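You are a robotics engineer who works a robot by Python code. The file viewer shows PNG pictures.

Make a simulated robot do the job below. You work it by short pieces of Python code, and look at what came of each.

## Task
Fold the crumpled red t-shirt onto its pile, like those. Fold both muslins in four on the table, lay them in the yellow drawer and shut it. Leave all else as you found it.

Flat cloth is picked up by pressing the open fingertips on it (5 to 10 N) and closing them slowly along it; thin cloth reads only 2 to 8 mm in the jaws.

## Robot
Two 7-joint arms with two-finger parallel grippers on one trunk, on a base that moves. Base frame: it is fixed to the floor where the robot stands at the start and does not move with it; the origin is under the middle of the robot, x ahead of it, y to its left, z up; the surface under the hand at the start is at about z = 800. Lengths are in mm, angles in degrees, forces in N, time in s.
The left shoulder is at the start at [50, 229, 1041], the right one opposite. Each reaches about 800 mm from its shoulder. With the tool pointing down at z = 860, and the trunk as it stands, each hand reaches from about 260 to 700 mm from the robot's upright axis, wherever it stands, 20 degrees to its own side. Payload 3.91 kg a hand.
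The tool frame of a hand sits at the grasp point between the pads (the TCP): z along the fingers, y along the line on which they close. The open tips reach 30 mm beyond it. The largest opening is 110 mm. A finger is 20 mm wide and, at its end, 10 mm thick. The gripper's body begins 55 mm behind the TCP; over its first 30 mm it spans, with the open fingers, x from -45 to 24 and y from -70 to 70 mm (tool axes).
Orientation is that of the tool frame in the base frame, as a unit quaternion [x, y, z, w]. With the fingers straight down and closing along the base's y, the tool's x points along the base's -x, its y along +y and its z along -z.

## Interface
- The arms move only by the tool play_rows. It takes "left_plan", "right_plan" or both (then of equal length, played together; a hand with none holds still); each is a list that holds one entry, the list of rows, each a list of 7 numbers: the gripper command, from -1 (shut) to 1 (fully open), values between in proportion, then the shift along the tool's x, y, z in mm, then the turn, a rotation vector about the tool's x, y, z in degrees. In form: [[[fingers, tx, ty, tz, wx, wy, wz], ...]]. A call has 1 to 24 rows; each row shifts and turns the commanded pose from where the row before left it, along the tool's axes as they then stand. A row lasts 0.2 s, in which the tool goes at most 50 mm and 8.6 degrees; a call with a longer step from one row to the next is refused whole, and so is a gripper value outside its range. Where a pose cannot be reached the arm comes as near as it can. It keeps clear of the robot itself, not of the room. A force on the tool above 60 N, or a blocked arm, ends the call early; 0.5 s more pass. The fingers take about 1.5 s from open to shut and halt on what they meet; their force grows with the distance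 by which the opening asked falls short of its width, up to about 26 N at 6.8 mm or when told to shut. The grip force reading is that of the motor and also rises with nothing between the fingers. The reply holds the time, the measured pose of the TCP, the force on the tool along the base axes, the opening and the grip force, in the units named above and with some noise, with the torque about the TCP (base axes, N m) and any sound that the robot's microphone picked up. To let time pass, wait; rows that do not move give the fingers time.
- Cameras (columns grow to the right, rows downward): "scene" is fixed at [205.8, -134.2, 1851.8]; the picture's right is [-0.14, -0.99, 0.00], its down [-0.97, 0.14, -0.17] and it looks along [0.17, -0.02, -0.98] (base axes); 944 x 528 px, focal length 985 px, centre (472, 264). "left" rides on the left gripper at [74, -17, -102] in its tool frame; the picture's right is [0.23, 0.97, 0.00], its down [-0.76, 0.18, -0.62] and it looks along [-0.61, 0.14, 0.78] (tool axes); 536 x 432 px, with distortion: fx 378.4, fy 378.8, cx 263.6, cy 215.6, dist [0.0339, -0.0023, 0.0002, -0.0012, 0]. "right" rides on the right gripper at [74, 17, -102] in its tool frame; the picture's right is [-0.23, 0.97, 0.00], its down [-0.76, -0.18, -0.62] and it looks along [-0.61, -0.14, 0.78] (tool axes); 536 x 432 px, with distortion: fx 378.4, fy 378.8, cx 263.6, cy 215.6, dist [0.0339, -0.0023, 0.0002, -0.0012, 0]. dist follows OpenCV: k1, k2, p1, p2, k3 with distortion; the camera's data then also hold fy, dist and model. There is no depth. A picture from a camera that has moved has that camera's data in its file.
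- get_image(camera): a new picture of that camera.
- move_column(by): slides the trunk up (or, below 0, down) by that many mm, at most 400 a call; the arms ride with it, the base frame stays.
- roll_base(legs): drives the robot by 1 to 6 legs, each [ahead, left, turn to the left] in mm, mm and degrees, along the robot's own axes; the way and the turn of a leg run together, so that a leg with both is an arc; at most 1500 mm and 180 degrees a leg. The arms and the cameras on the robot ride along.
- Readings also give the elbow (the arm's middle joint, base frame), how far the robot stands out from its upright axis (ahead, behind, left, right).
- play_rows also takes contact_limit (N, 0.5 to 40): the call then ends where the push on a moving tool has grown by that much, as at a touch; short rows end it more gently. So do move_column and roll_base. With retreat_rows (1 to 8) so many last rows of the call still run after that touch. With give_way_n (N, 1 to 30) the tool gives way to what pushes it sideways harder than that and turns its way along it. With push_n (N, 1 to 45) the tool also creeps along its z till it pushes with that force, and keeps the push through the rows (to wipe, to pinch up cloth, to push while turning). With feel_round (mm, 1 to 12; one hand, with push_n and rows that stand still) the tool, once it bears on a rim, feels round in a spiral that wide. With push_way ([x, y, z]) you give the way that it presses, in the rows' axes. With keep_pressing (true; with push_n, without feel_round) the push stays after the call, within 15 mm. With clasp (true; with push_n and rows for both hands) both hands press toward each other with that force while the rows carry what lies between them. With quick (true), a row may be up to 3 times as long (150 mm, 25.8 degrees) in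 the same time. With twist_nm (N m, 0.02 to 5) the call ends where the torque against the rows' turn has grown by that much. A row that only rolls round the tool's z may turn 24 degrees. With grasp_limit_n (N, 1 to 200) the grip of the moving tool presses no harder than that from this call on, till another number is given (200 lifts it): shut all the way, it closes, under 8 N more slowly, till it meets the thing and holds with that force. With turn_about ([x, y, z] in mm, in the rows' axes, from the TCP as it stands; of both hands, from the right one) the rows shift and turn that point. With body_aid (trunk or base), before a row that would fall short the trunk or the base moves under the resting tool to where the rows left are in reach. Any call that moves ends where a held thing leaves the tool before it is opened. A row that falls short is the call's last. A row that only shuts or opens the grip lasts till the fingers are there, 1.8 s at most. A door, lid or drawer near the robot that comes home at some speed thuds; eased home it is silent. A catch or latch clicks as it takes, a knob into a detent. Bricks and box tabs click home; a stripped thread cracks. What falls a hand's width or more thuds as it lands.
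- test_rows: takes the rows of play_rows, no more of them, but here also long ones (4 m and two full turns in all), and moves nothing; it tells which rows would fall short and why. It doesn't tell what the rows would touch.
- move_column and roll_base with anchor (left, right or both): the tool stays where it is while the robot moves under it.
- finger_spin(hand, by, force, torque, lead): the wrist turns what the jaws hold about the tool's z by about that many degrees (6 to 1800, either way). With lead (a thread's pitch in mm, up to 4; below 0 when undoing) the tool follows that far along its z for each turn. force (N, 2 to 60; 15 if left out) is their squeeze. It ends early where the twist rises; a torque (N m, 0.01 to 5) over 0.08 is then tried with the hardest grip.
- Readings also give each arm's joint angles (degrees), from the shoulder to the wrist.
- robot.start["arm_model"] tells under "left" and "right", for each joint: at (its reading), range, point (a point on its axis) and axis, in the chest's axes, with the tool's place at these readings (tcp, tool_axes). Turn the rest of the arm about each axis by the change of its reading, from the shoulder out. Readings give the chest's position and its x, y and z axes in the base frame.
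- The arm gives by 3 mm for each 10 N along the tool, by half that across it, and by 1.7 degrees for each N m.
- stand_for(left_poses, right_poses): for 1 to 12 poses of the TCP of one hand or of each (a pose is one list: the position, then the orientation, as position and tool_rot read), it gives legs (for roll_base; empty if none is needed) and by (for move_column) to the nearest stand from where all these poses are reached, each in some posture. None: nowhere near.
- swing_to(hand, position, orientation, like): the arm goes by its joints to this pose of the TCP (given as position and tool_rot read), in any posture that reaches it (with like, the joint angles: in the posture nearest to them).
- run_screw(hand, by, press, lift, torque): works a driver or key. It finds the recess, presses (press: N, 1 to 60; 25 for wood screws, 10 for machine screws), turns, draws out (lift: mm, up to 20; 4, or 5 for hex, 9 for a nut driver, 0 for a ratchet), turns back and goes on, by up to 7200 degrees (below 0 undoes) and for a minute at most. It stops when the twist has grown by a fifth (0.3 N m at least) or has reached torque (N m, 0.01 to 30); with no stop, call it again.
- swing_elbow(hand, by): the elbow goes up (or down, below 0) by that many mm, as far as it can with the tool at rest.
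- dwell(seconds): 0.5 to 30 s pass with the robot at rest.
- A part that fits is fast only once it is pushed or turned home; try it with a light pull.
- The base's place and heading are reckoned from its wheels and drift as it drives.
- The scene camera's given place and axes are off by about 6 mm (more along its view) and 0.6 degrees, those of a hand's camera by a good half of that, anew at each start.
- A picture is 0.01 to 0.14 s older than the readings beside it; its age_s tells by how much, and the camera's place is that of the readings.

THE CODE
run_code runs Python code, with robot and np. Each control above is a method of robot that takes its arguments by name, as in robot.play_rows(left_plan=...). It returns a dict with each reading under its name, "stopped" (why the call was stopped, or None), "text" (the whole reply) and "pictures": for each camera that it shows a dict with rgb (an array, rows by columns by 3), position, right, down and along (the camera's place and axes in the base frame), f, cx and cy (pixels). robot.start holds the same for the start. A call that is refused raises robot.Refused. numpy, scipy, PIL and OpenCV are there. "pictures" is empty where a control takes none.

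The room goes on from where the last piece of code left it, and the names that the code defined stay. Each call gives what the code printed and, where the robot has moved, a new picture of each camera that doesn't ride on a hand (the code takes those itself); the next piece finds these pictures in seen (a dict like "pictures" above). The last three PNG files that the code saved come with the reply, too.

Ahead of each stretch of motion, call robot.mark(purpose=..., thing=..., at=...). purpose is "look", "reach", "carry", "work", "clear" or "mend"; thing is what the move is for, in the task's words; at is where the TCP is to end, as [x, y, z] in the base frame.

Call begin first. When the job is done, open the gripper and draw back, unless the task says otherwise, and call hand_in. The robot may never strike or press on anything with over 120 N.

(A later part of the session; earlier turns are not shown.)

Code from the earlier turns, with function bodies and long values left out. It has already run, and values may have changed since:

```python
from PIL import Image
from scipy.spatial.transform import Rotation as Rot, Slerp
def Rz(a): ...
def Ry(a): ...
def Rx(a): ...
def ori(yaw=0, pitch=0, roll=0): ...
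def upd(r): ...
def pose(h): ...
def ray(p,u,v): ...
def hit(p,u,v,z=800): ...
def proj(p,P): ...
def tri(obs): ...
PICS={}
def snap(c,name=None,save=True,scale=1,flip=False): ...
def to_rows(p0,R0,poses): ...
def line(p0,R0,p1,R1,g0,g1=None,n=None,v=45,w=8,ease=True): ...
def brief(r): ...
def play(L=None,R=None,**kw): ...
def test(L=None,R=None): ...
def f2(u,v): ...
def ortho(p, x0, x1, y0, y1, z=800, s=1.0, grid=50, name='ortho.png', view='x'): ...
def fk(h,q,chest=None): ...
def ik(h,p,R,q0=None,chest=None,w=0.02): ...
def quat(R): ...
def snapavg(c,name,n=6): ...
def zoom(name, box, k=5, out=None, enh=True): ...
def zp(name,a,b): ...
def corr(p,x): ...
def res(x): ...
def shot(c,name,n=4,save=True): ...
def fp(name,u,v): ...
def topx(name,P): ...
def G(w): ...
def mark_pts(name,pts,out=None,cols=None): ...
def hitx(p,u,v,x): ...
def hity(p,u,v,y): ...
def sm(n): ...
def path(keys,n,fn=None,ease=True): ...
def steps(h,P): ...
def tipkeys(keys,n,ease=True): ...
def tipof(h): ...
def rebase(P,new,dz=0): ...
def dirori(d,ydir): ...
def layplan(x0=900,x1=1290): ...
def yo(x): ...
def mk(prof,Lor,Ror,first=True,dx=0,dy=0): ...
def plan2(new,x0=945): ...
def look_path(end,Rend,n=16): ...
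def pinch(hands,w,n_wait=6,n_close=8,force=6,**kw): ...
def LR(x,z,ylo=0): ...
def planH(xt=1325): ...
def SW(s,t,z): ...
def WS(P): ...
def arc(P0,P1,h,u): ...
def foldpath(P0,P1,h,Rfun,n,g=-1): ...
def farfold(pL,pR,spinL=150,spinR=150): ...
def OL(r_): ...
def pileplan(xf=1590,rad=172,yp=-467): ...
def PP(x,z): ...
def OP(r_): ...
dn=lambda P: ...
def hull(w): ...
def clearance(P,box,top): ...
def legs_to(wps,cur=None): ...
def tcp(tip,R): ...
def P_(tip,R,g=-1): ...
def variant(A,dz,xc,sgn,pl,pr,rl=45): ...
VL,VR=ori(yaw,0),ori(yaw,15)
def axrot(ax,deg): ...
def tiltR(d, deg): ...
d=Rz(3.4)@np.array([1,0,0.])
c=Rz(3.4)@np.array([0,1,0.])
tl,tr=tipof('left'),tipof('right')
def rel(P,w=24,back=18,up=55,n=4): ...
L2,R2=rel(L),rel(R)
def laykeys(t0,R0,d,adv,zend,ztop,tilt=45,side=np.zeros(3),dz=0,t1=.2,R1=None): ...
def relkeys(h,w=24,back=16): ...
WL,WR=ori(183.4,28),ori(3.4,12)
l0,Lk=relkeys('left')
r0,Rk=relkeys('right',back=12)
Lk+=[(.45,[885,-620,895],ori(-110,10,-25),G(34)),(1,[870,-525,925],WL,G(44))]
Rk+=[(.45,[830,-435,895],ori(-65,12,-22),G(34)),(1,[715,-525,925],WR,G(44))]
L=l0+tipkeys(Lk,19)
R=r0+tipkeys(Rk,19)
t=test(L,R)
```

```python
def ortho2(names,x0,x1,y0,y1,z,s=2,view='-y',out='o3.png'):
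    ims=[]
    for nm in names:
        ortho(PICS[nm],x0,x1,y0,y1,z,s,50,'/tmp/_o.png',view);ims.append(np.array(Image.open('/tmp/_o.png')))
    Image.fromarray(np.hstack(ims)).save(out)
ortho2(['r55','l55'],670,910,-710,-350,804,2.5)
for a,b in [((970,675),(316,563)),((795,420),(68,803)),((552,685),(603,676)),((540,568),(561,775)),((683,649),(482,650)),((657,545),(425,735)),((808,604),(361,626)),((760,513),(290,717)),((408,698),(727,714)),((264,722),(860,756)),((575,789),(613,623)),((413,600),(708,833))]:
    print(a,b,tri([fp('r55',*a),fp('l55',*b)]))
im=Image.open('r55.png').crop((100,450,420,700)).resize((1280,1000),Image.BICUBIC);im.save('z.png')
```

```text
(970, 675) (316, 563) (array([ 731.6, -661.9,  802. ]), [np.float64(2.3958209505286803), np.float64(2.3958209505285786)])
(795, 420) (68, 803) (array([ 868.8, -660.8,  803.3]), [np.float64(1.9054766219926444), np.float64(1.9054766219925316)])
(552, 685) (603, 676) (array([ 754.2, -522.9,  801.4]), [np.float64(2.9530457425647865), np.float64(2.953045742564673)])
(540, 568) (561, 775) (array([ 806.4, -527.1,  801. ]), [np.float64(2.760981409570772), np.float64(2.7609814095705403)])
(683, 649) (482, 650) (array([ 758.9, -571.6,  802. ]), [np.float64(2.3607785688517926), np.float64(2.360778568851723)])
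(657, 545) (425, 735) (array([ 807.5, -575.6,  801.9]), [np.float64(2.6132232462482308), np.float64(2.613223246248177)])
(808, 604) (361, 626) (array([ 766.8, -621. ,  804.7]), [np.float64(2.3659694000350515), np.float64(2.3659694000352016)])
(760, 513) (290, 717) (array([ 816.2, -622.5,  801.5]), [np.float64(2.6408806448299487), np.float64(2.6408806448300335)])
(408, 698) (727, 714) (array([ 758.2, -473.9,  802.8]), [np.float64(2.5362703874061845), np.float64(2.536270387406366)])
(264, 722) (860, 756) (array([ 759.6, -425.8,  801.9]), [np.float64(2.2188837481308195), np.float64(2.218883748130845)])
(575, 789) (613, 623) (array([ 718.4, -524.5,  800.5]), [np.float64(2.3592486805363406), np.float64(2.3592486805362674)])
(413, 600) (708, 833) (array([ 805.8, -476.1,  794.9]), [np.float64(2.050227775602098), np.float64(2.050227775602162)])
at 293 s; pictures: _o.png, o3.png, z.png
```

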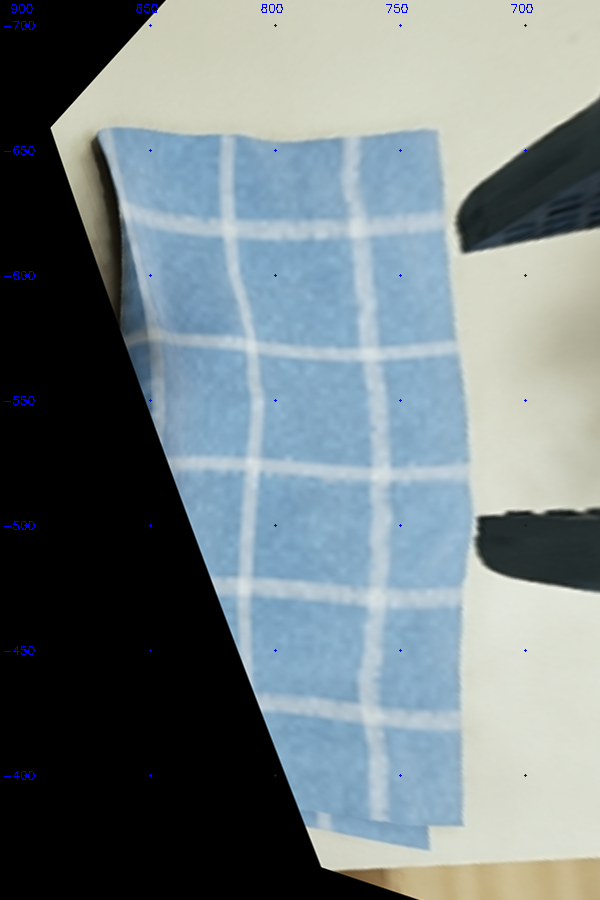

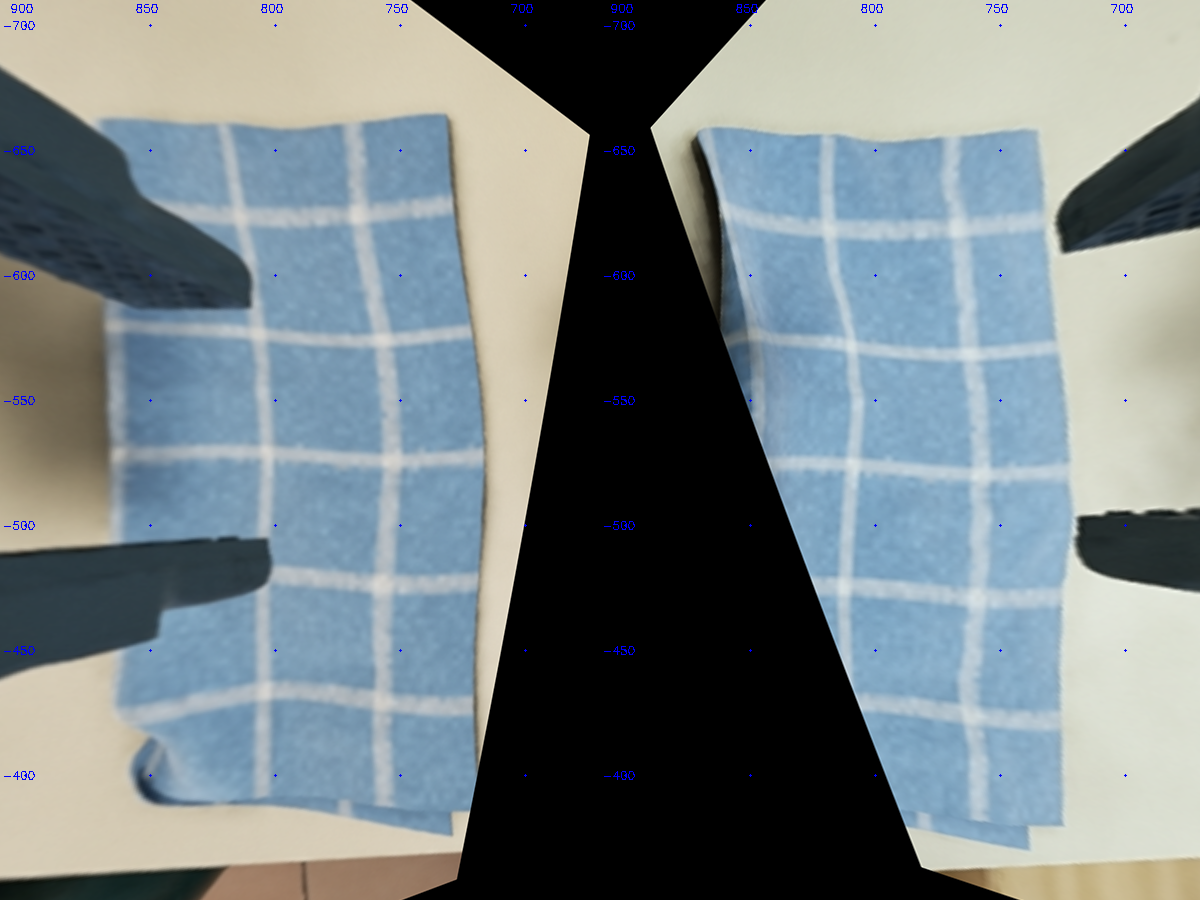

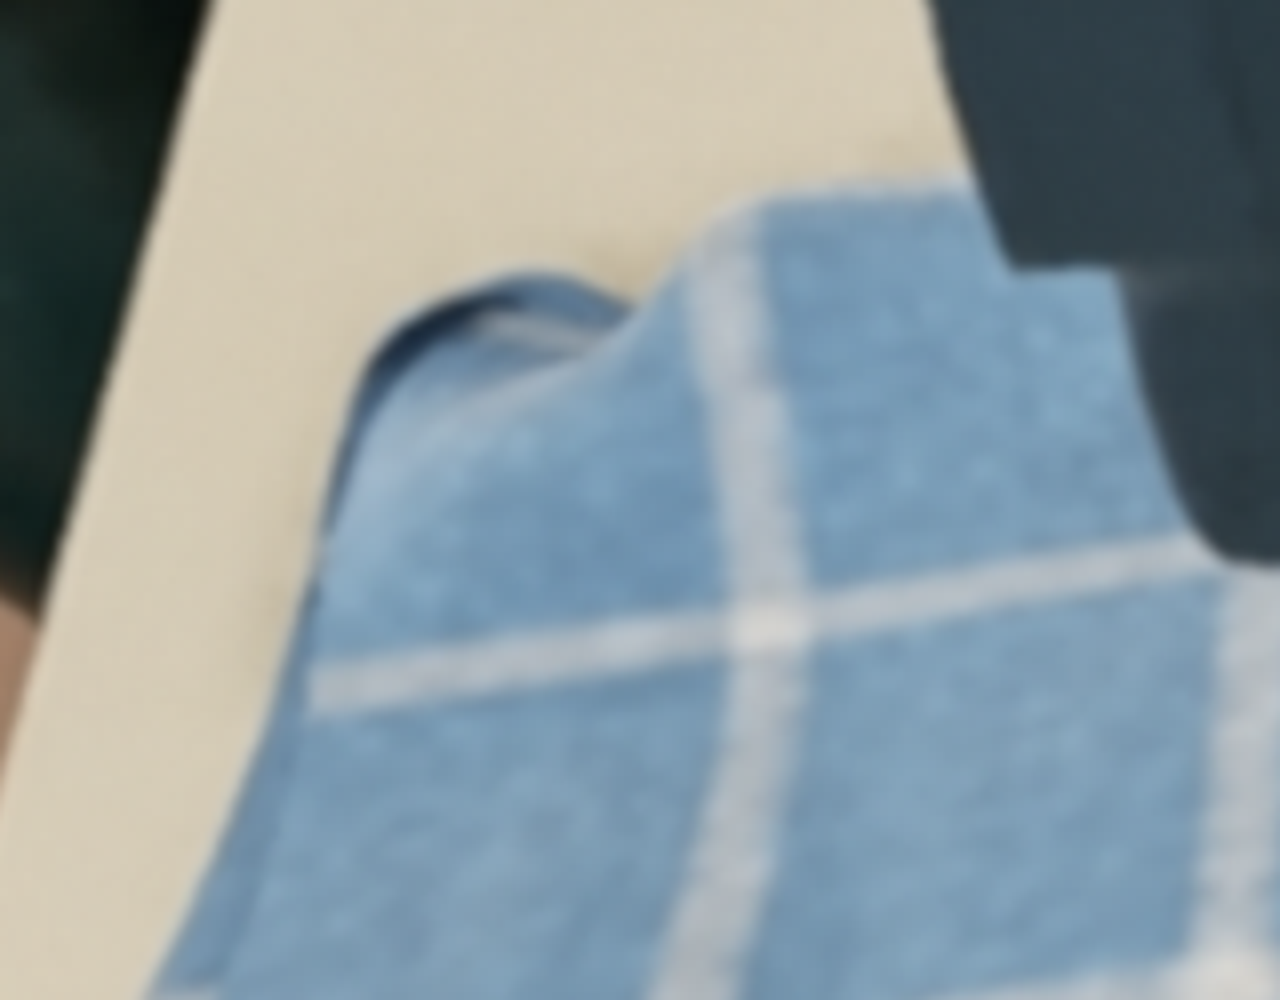

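```python
WL,WR=ori(181,28),ori(1,12)
pL=np.array([831,-523.5,814]);pR=np.array([754,-526,811]);g=G(44)
L=tipkeys([(0,tipof('left'),pose('left')[1],g),(.6,pL+[10,0,40],WL,g),(1,pL,WL,g)],7)
R=tipkeys([(0,tipof('right'),pose('right')[1],g),(.6,pR+[-8,0,40],WR,g),(1,pR,WR,g)],7)
t=test(L,R);print(t,steps('left',L),steps('right',R))
if 'every row' in t:
    robot.mark(purpose='reach',thing='blue muslin',at=list(R[-1][0].round()))
    r=play(L,R);brief(r)
    shot('right','r56');shot('left','l56')
```

```text
every row is in reach (np.float64(23.6), np.float64(0.7)) (np.float64(24.8), np.float64(0.8))
t=294.7 stopped=None
 left: p=[845.1, -522.8, 840.6] q=[0.97, 0.01, -0.243, 0.001] F=[0.1, 0.5, 0.1] w=44.1 gf=0.1 J=[46.1, 53.2, -73.3, 114.8, 52.3, -55.6, 14.2]
 right: p=[748.1, -526.2, 839.4] q=[-0.009, 0.994, 0.002, 0.105] F=[-0.2, -0.3, 0.2] w=44.1 gf=0.1 J=[73.5, -4.8, -96.1, 50.7, 92.1, -73.3, -77.6]
 base=[1009.6, -104.4, -131.0] chest=[1008.4, -104.0, 1189.8]
at 295 s; pictures: scene, r56.png, l56.png
```

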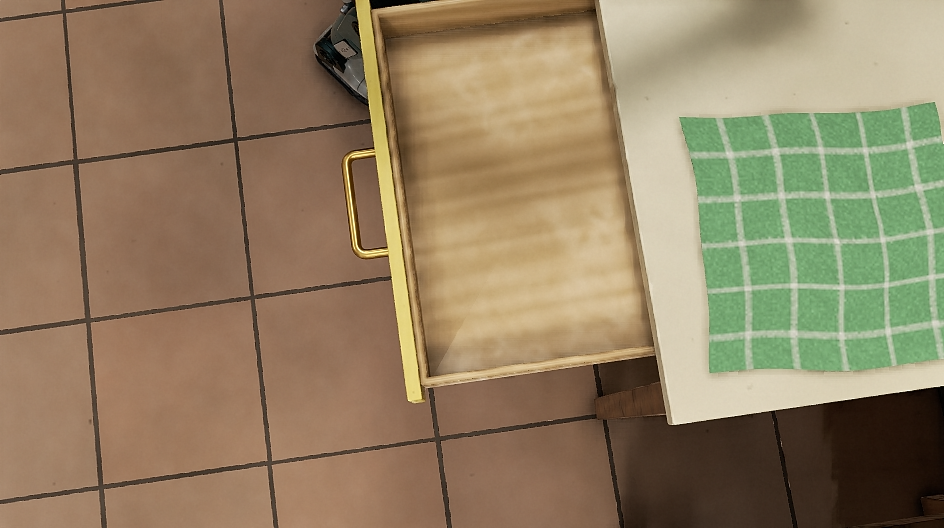

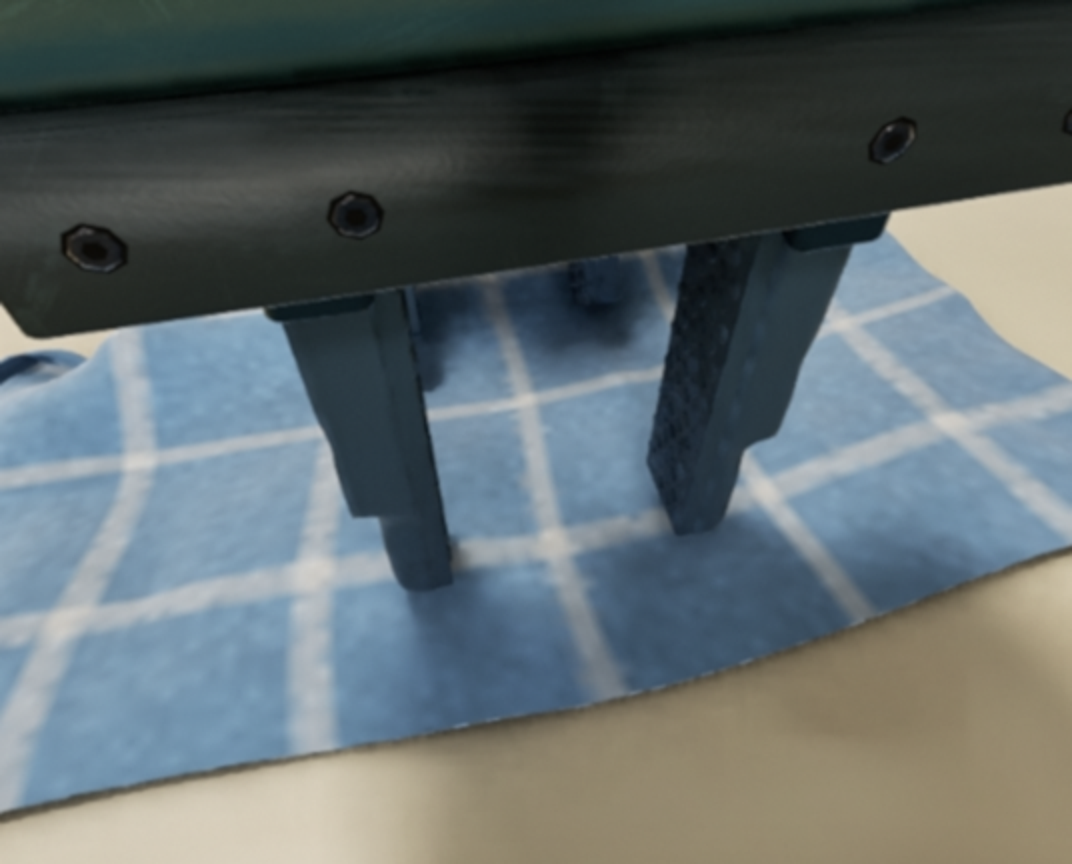

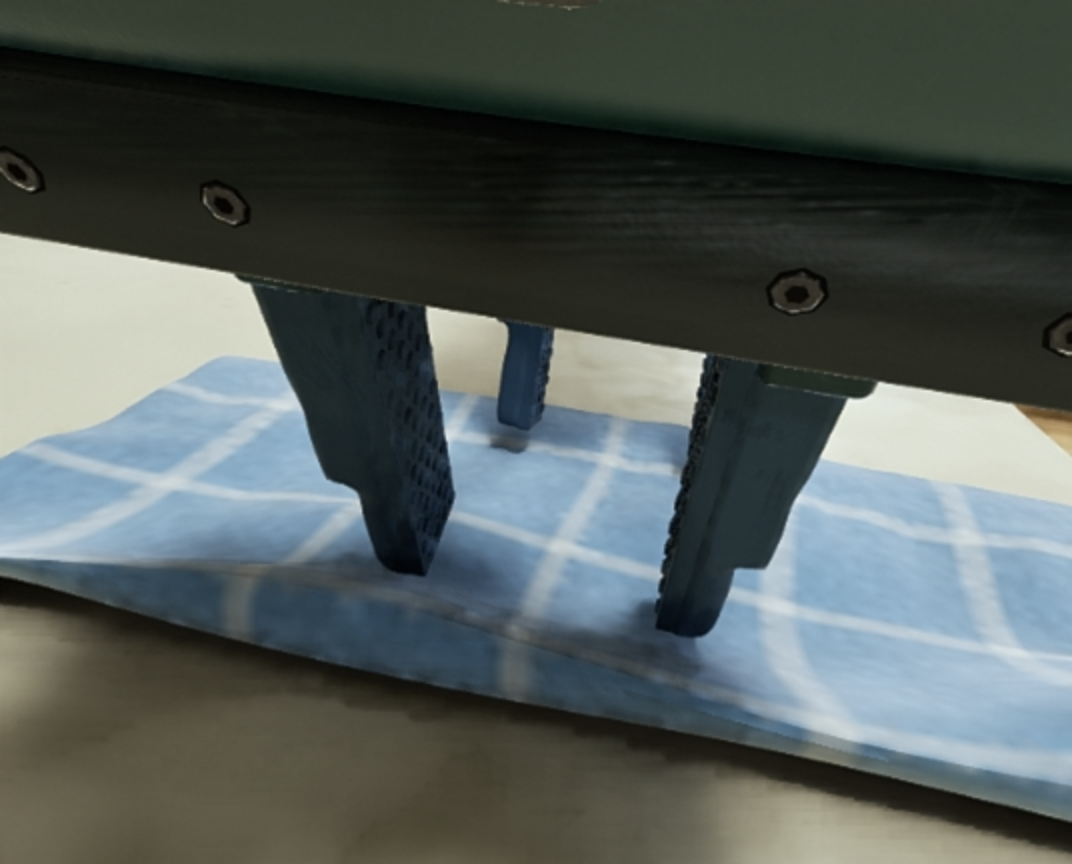

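```python
robot.mark(purpose='work',thing='blue muslin',at=[745,-526,975])
r=pinch(['left','right'],44,n_wait=6,n_close=5,force=6);brief(r)
tl,tr=tipof('left'),tipof('right');print(tl,tr)
if min(r['left_width'],r['right_width'])>3:
    L=tipkeys([(0,tl,pose('left')[1],-1),(1,[tl[0]-1,tl[1],948+tl[2]-tr[2]],WL,-1)],8)
    R=tipkeys([(0,tr,pose('right')[1],-1),(1,[tr[0],tr[1],948],WR,-1)],8)
    r=play(L,R);brief(r)
shot('right','r57');shot('left','l57')
```

```text
t=298.6 stopped=None
 left: p=[838.1, -522.8, 833.0] q=[0.97, 0.006, -0.244, 0.001] F=[0.3, 0.5, 6.9] w=1.9 gf=16.2 J=[45.8, 51.6, -73.6, 112.8, 51.9, -54.8, 13.3]
 right: p=[749.5, -526.3, 833.6] q=[-0.009, 0.994, -0.002, 0.105] F=[0.1, 0.8, 6.0] w=1.9 gf=24.4 J=[72.7, -5.1, -96.0, 50.1, 91.5, -72.6, -78.0]
 base=[1009.6, -104.4, -131.0] chest=[1008.6, -103.2, 1189.8]
[ 823.9 -522.9  806.6] [ 755.8 -526.4  804.3]
at 299 s; pictures: scene, r57.png, l57.png
```

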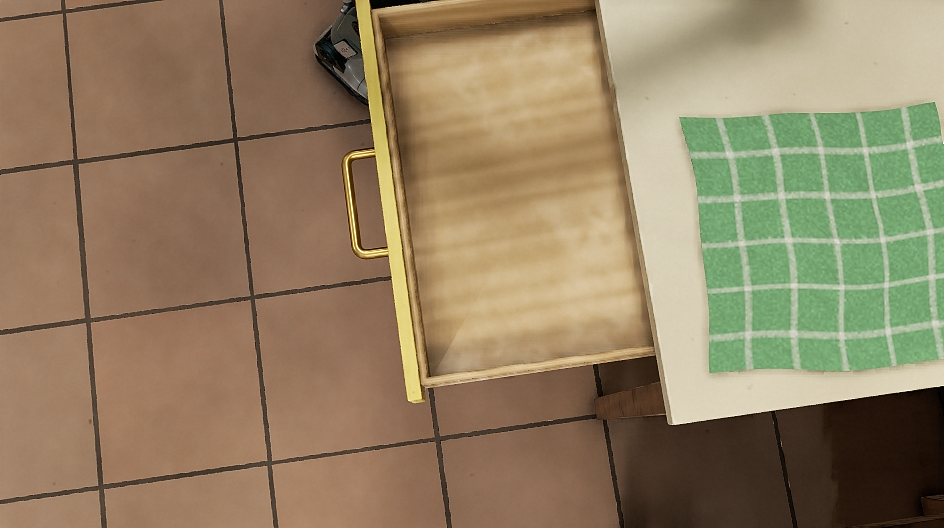

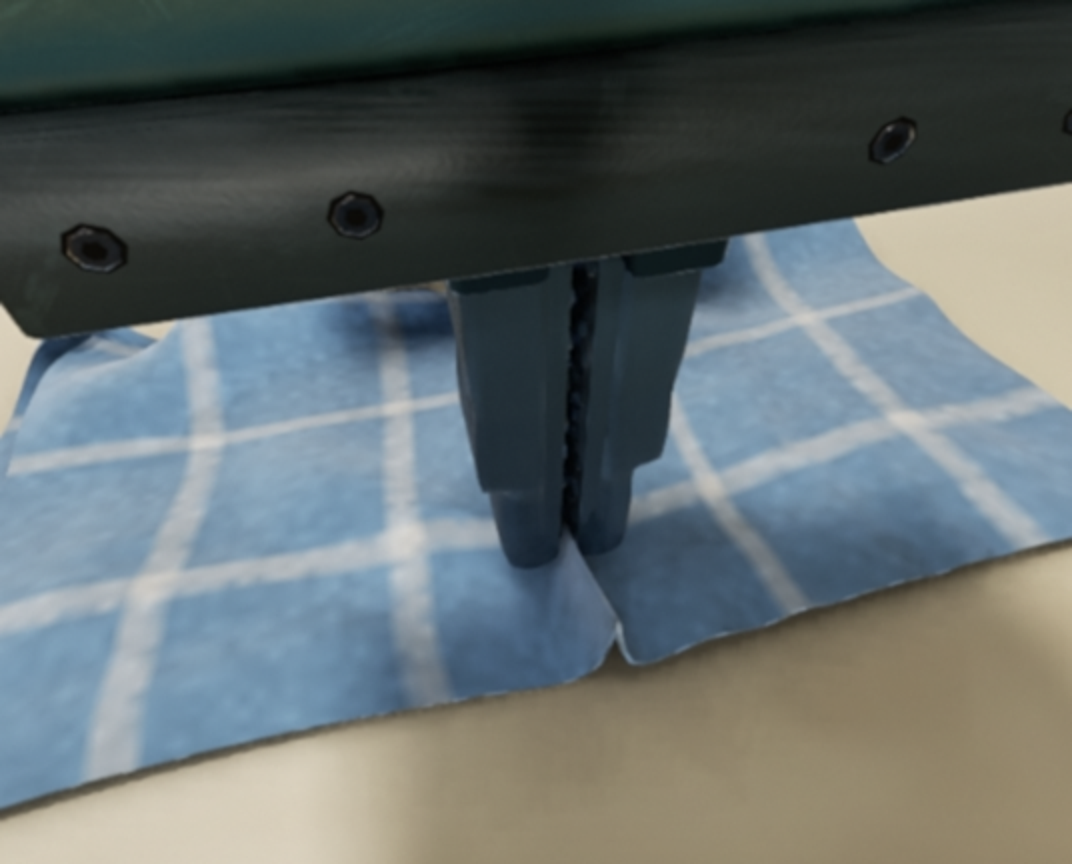

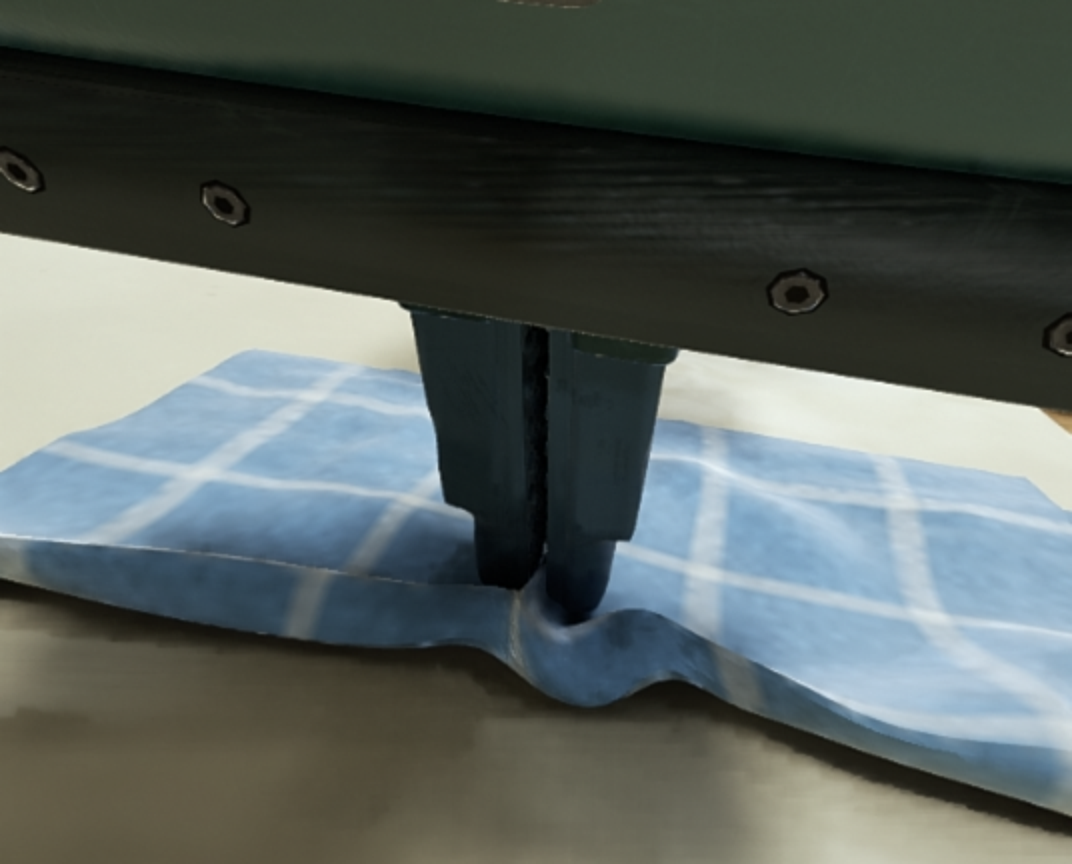

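```python
L=tipkeys([(0,tl,pose('left')[1],-1),(1,tl+[0,0,55],WL,-1)],4)
R=tipkeys([(0,tr,pose('right')[1],-1),(1,tr+[0,0,55],WR,-1)],4)
r=play(L,R);brief(r)
shot('right','r58');shot('left','l58')
```

```text
t=299.8 stopped=None
 left: p=[839.1, -523.0, 884.6] q=[0.97, 0.01, -0.242, 0.002] F=[-0.4, 0.3, -0.3] w=1.9 gf=16.4 J=[50.1, 53.6, -70.5, 118.5, 56.7, -61.7, 15.1]
 right: p=[750.2, -526.7, 885.1] q=[-0.009, 0.994, 0.003, 0.106] F=[0.3, -0.2, -0.2] w=1.9 gf=24.8 J=[77.3, -2.9, -93.0, 56.0, 92.6, -77.7, -74.2]
 base=[1009.6, -104.4, -131.0] chest=[1008.5, -104.1, 1189.7]
at 300 s; pictures: scene, r58.png, l58.png
```

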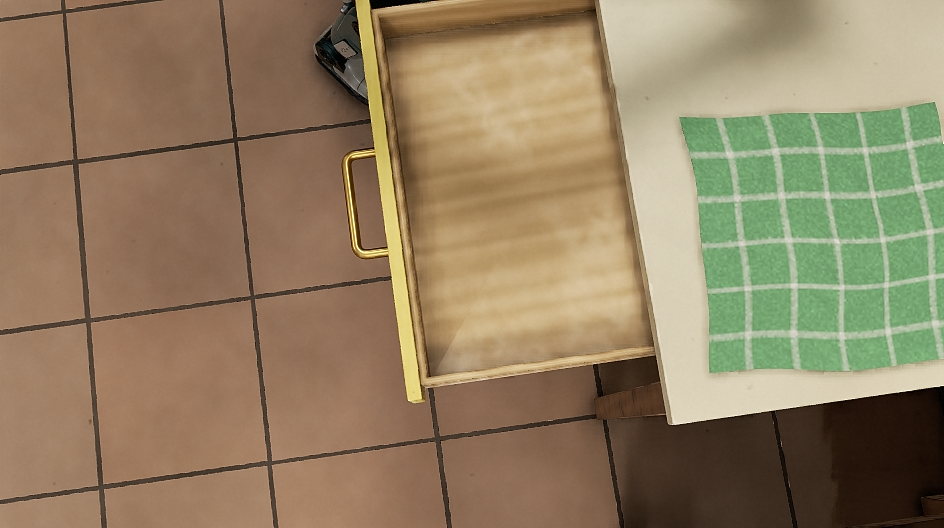

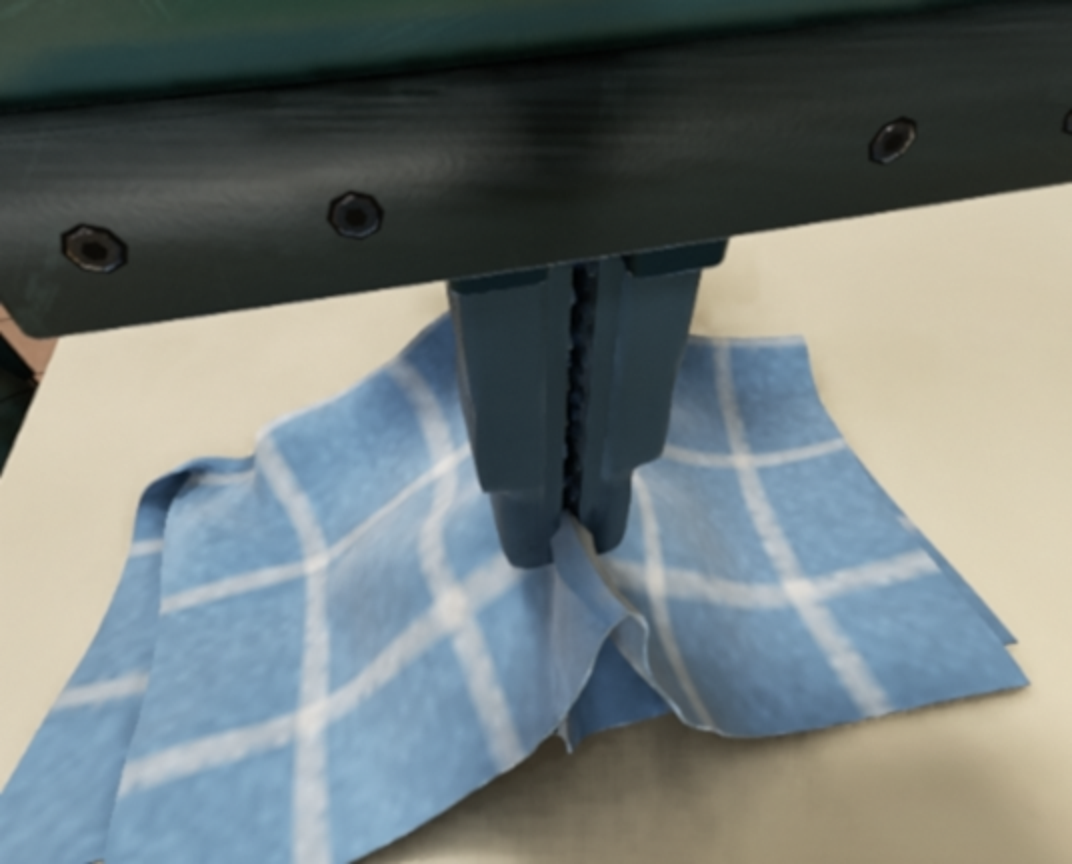

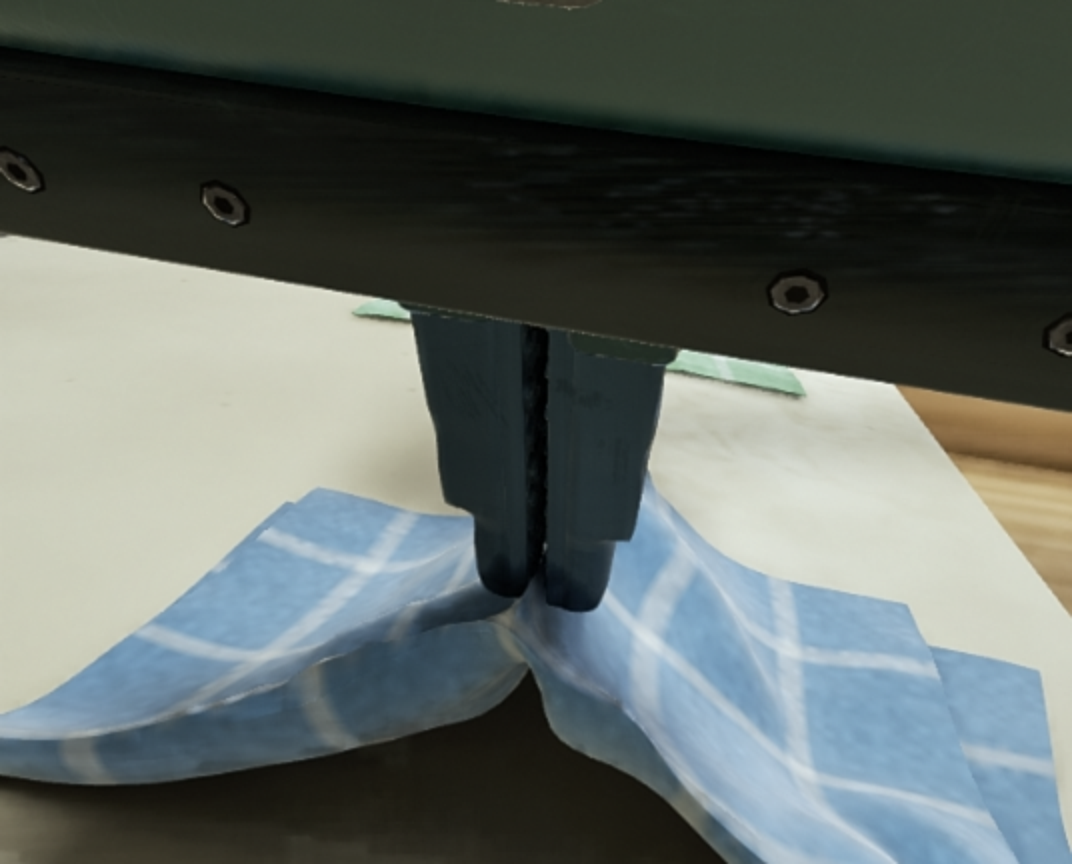

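```python
ortho2(['r56','r57','r58'],690,900,-690,-350,803,2.4,out='o3.png')
ortho2(['l56','l57','l58'],690,900,-690,-350,803,2.4,out='o4.png')
im=Image.open('r58.png').crop((450,480,790,800)).resize((1020,960),Image.BICUBIC);im.save('z.png')
for a,b in [((1027,684),(319,488)),((1016,642),(288,502))]:
    print(a,b,tri([fp('r58',*a),fp('l58',*b)]))
for u,v in[(907,604),(1040,670)]:print(hit(*fp('l58',u,v),802))
for u,v in[(570,752),(670,715)]:print([hit(*fp('r58',u,v),z).round() for z in(802,815,830)])
```

```text
(1027, 684) (319, 488) (array([ 727.4, -627.6,  802.1]), [np.float64(2.2333091577451545), np.float64(2.233309157745304)])
(1016, 642) (288, 502) (array([ 738.4, -633.6,  800.7]), [np.float64(2.326072898212981), np.float64(2.3260728982131784)])
[ 719.7 -420.   802. ]
[ 739.7 -387.2  802. ]
[array([ 736., -523.,  802.]), array([ 729., -522.,  815.]), array([ 722., -521.,  830.])]
[array([ 739., -548.,  802.]), array([ 732., -545.,  815.]), array([ 724., -541.,  830.])]
at 300 s; pictures: _o.png, o4.png, z.png
```

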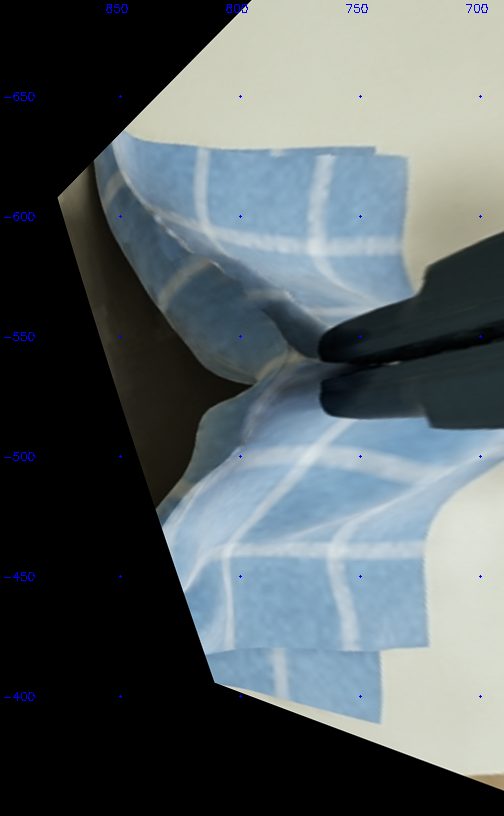

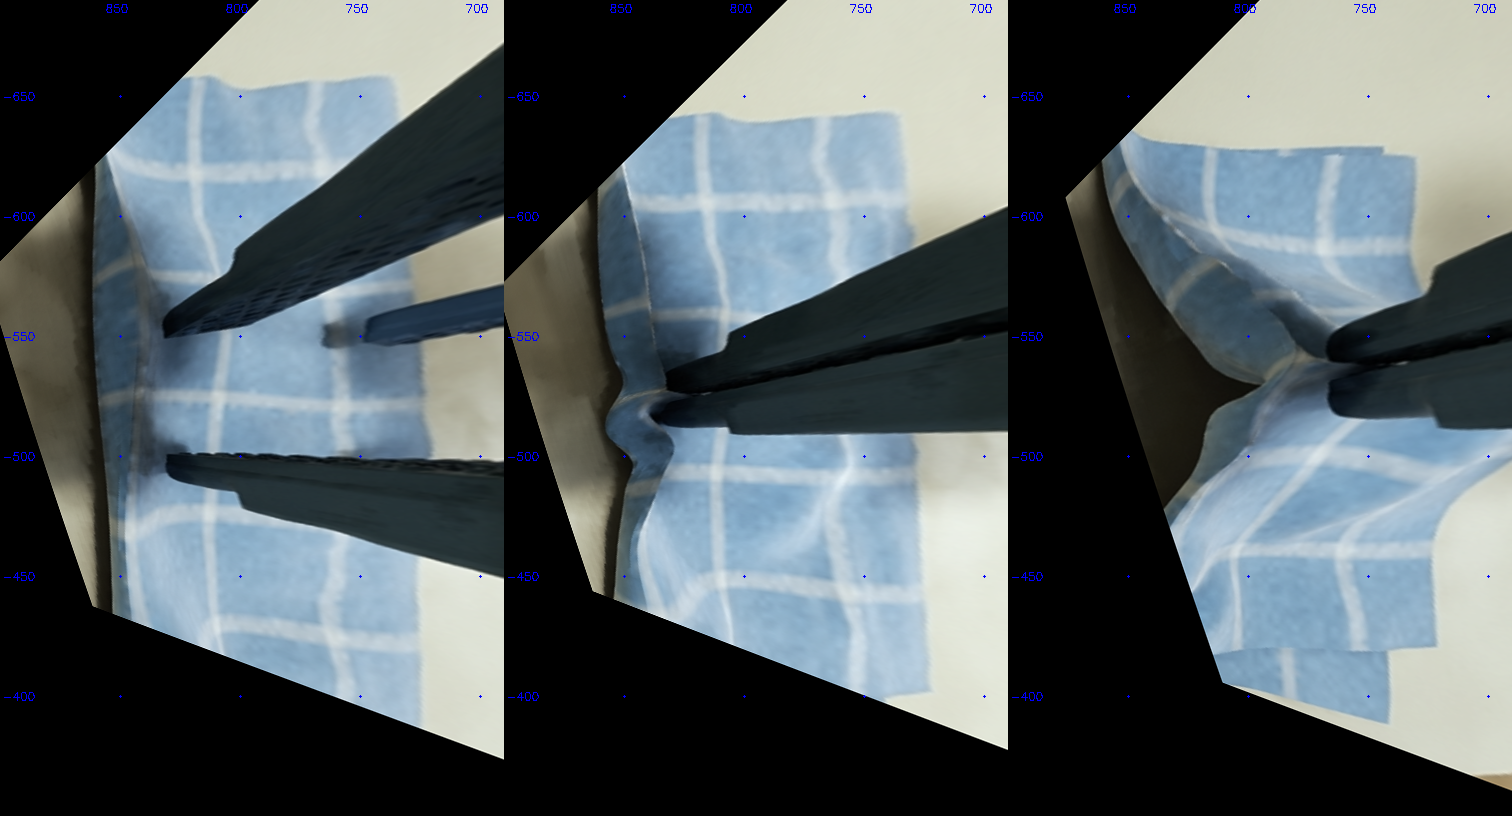

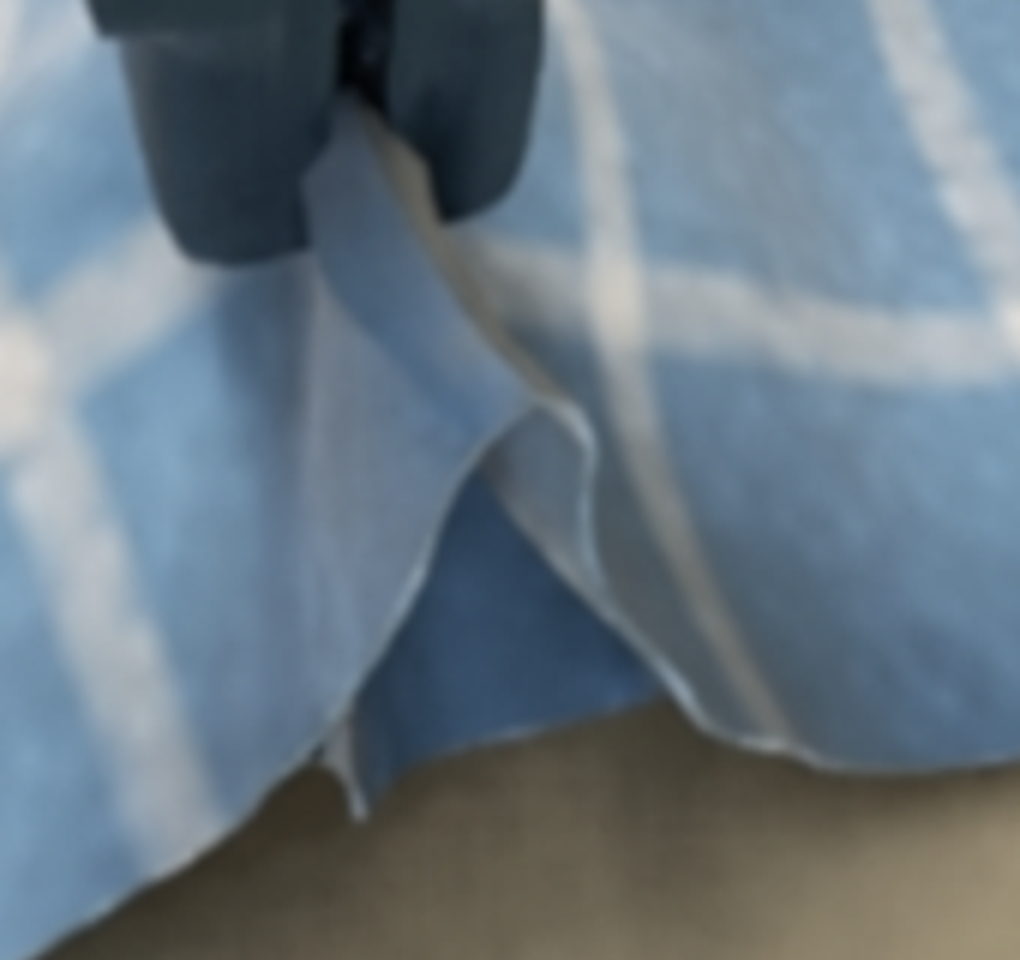

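```python
robot.mark(purpose='mend',thing='blue muslin',at=[750,-524,837])
L=tipkeys([(0,tipof('left'),pose('left')[1],-1),(1,[824,-521,810],WL,-1)],6)
R=tipkeys([(0,tipof('right'),pose('right')[1],-1),(1,[755.5,-523,808],WR,-1)],6)
r=play(L,R);brief(r)
shot('right','r59');shot('left','l59')
ortho2(['r59','l59'],690,900,-690,-350,803,2.4,out='o4.png')
```

```text
t=301.5 stopped=None
 left: p=[837.3, -521.0, 836.2] q=[0.971, 0.009, -0.239, 0.001] F=[-0.9, 0.2, 0.5] w=1.9 gf=16.2 J=[45.5, 51.2, -72.8, 113.4, 51.5, -56.6, 14.2]
 right: p=[749.3, -523.0, 837.3] q=[-0.009, 0.995, 0.004, 0.103] F=[1.4, 0.1, 2.3] w=1.9 gf=25.2 J=[73.0, -4.4, -95.8, 51.7, 91.0, -73.5, -76.8]
 base=[1009.6, -104.4, -131.0] chest=[1008.3, -103.8, 1190.5]
at 301 s; pictures: scene, l59.png, _o.png, o4.png
```

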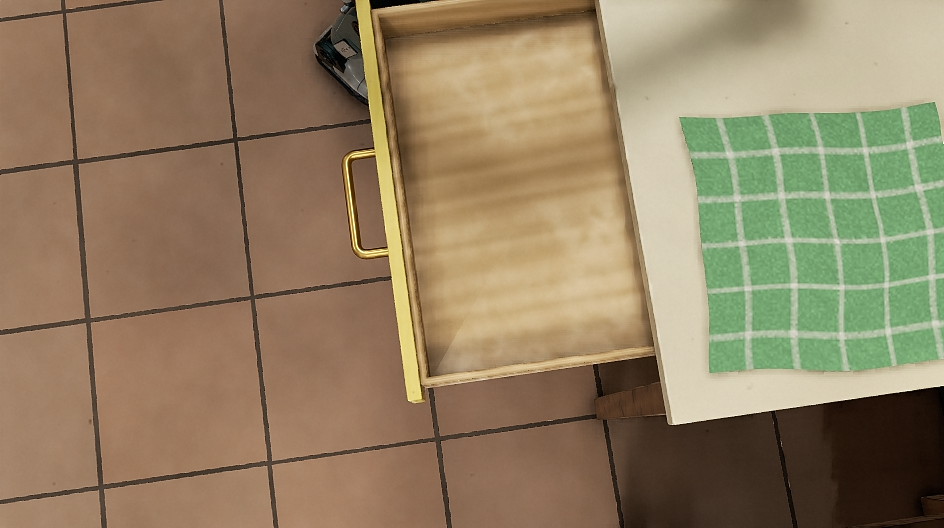

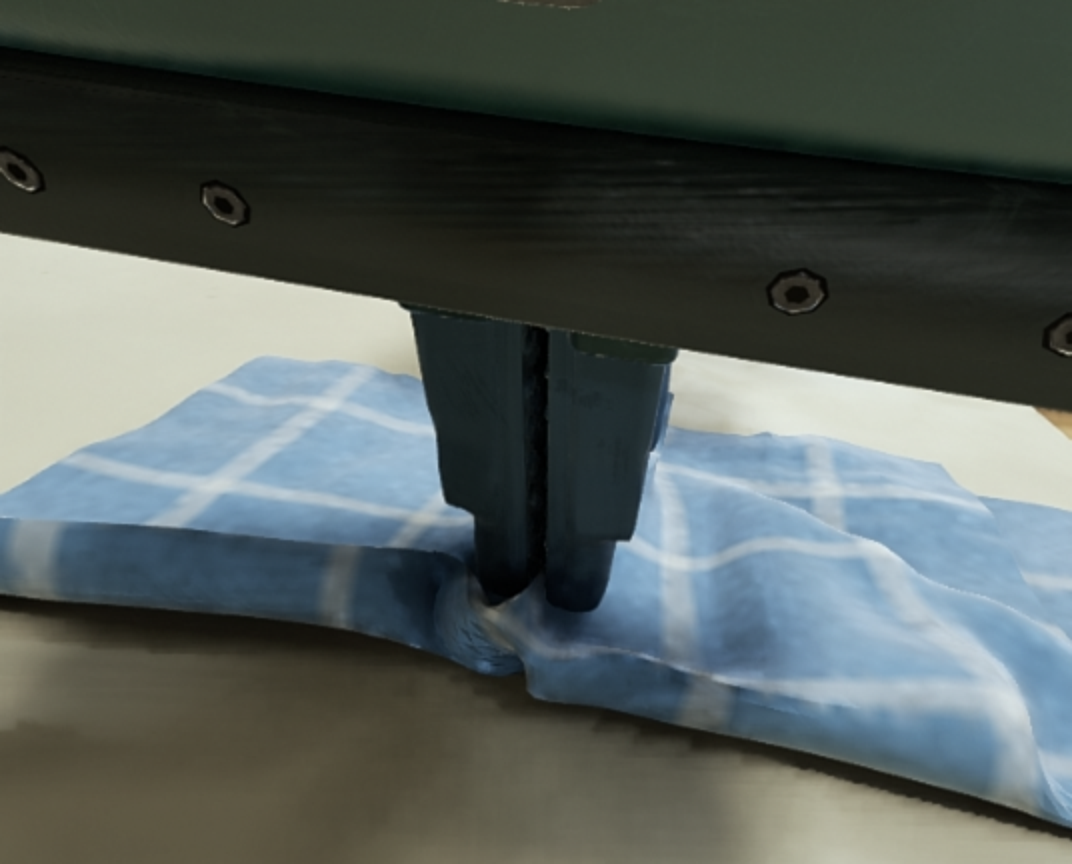

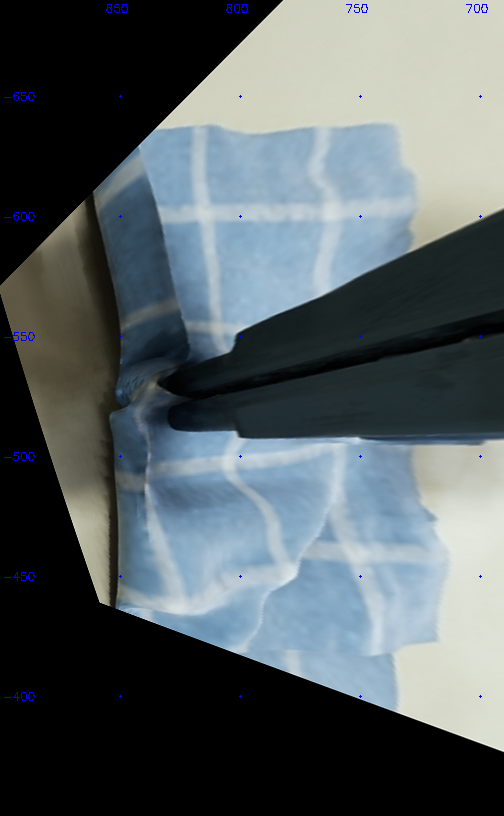

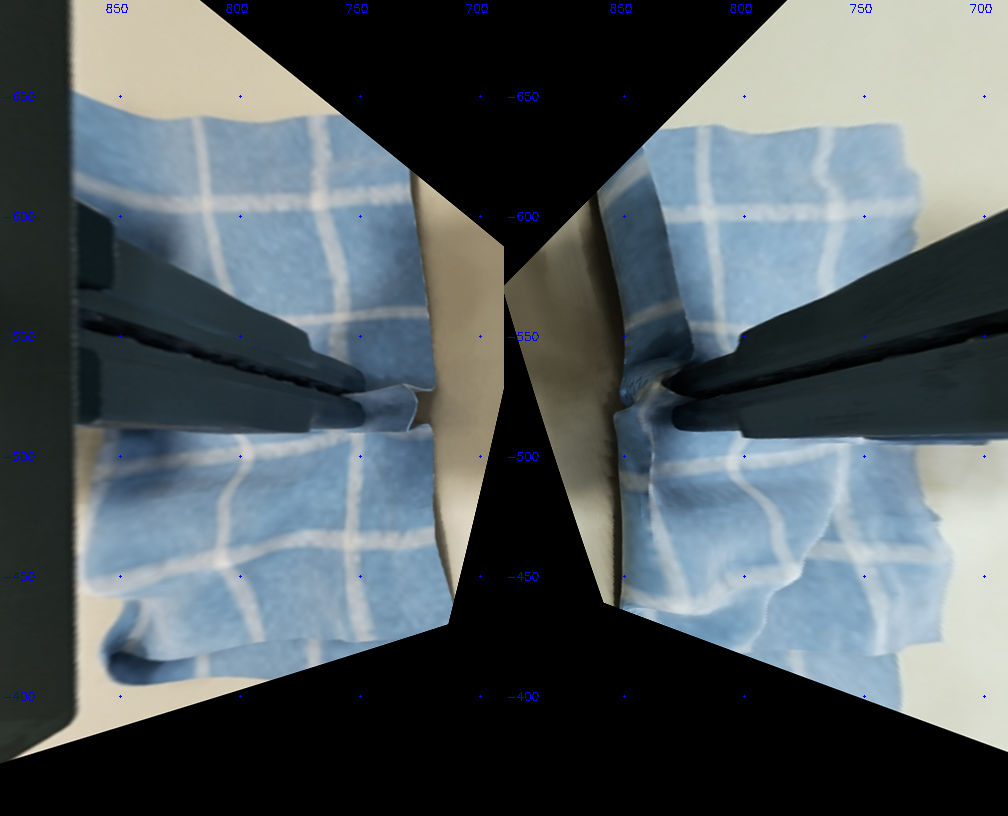

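```python
WR=ori(1,2)
tl,tr=tipof('left'),tipof('right');g=G(38)
L=[(pose('left')[0]+[0,0,3],WL,G(14))]+tipkeys([(0,tl+[0,0,3],WL,G(14)),(.5,[826,-521,824],WL,g),(1,[828,-521,812],WL,g)],5,ease=False)
R=[(pose('right')[0]+[0,0,3],pose('right')[1],G(14))]+tipkeys([(0,tr+[0,0,3],pose('right')[1],G(14)),(.5,[757,-521,824],WR,g),(1,[757,-521,809],WR,g)],5,ease=False)
t=test(L,R);print(t)
robot.mark(purpose='mend',thing='blue muslin',at=[756,-521,834])
r=play(L,R);brief(r)
shot('right','r60');shot('left','l60')
```

```text
every row is in reach
t=303.3 stopped=None
 left: p=[842.5, -520.6, 838.5] q=[0.97, 0.01, -0.242, 0.002] F=[-0.2, 0.4, -0.2] w=38.4 gf=0.1 J=[45.0, 52.3, -72.4, 114.5, 51.4, -56.2, 14.2]
 right: p=[754.8, -521.3, 838.7] q=[-0.008, 1.0, -0.001, 0.017] F=[0.2, -0.5, 0.5] w=38.2 gf=0.0 J=[75.3, -6.2, -100.2, 56.5, 84.0, -74.0, -67.3]
 base=[1009.6, -104.4, -131.0] chest=[1008.2, -104.0, 1190.5]
at 303 s; pictures: scene, r60.png, l60.png
```

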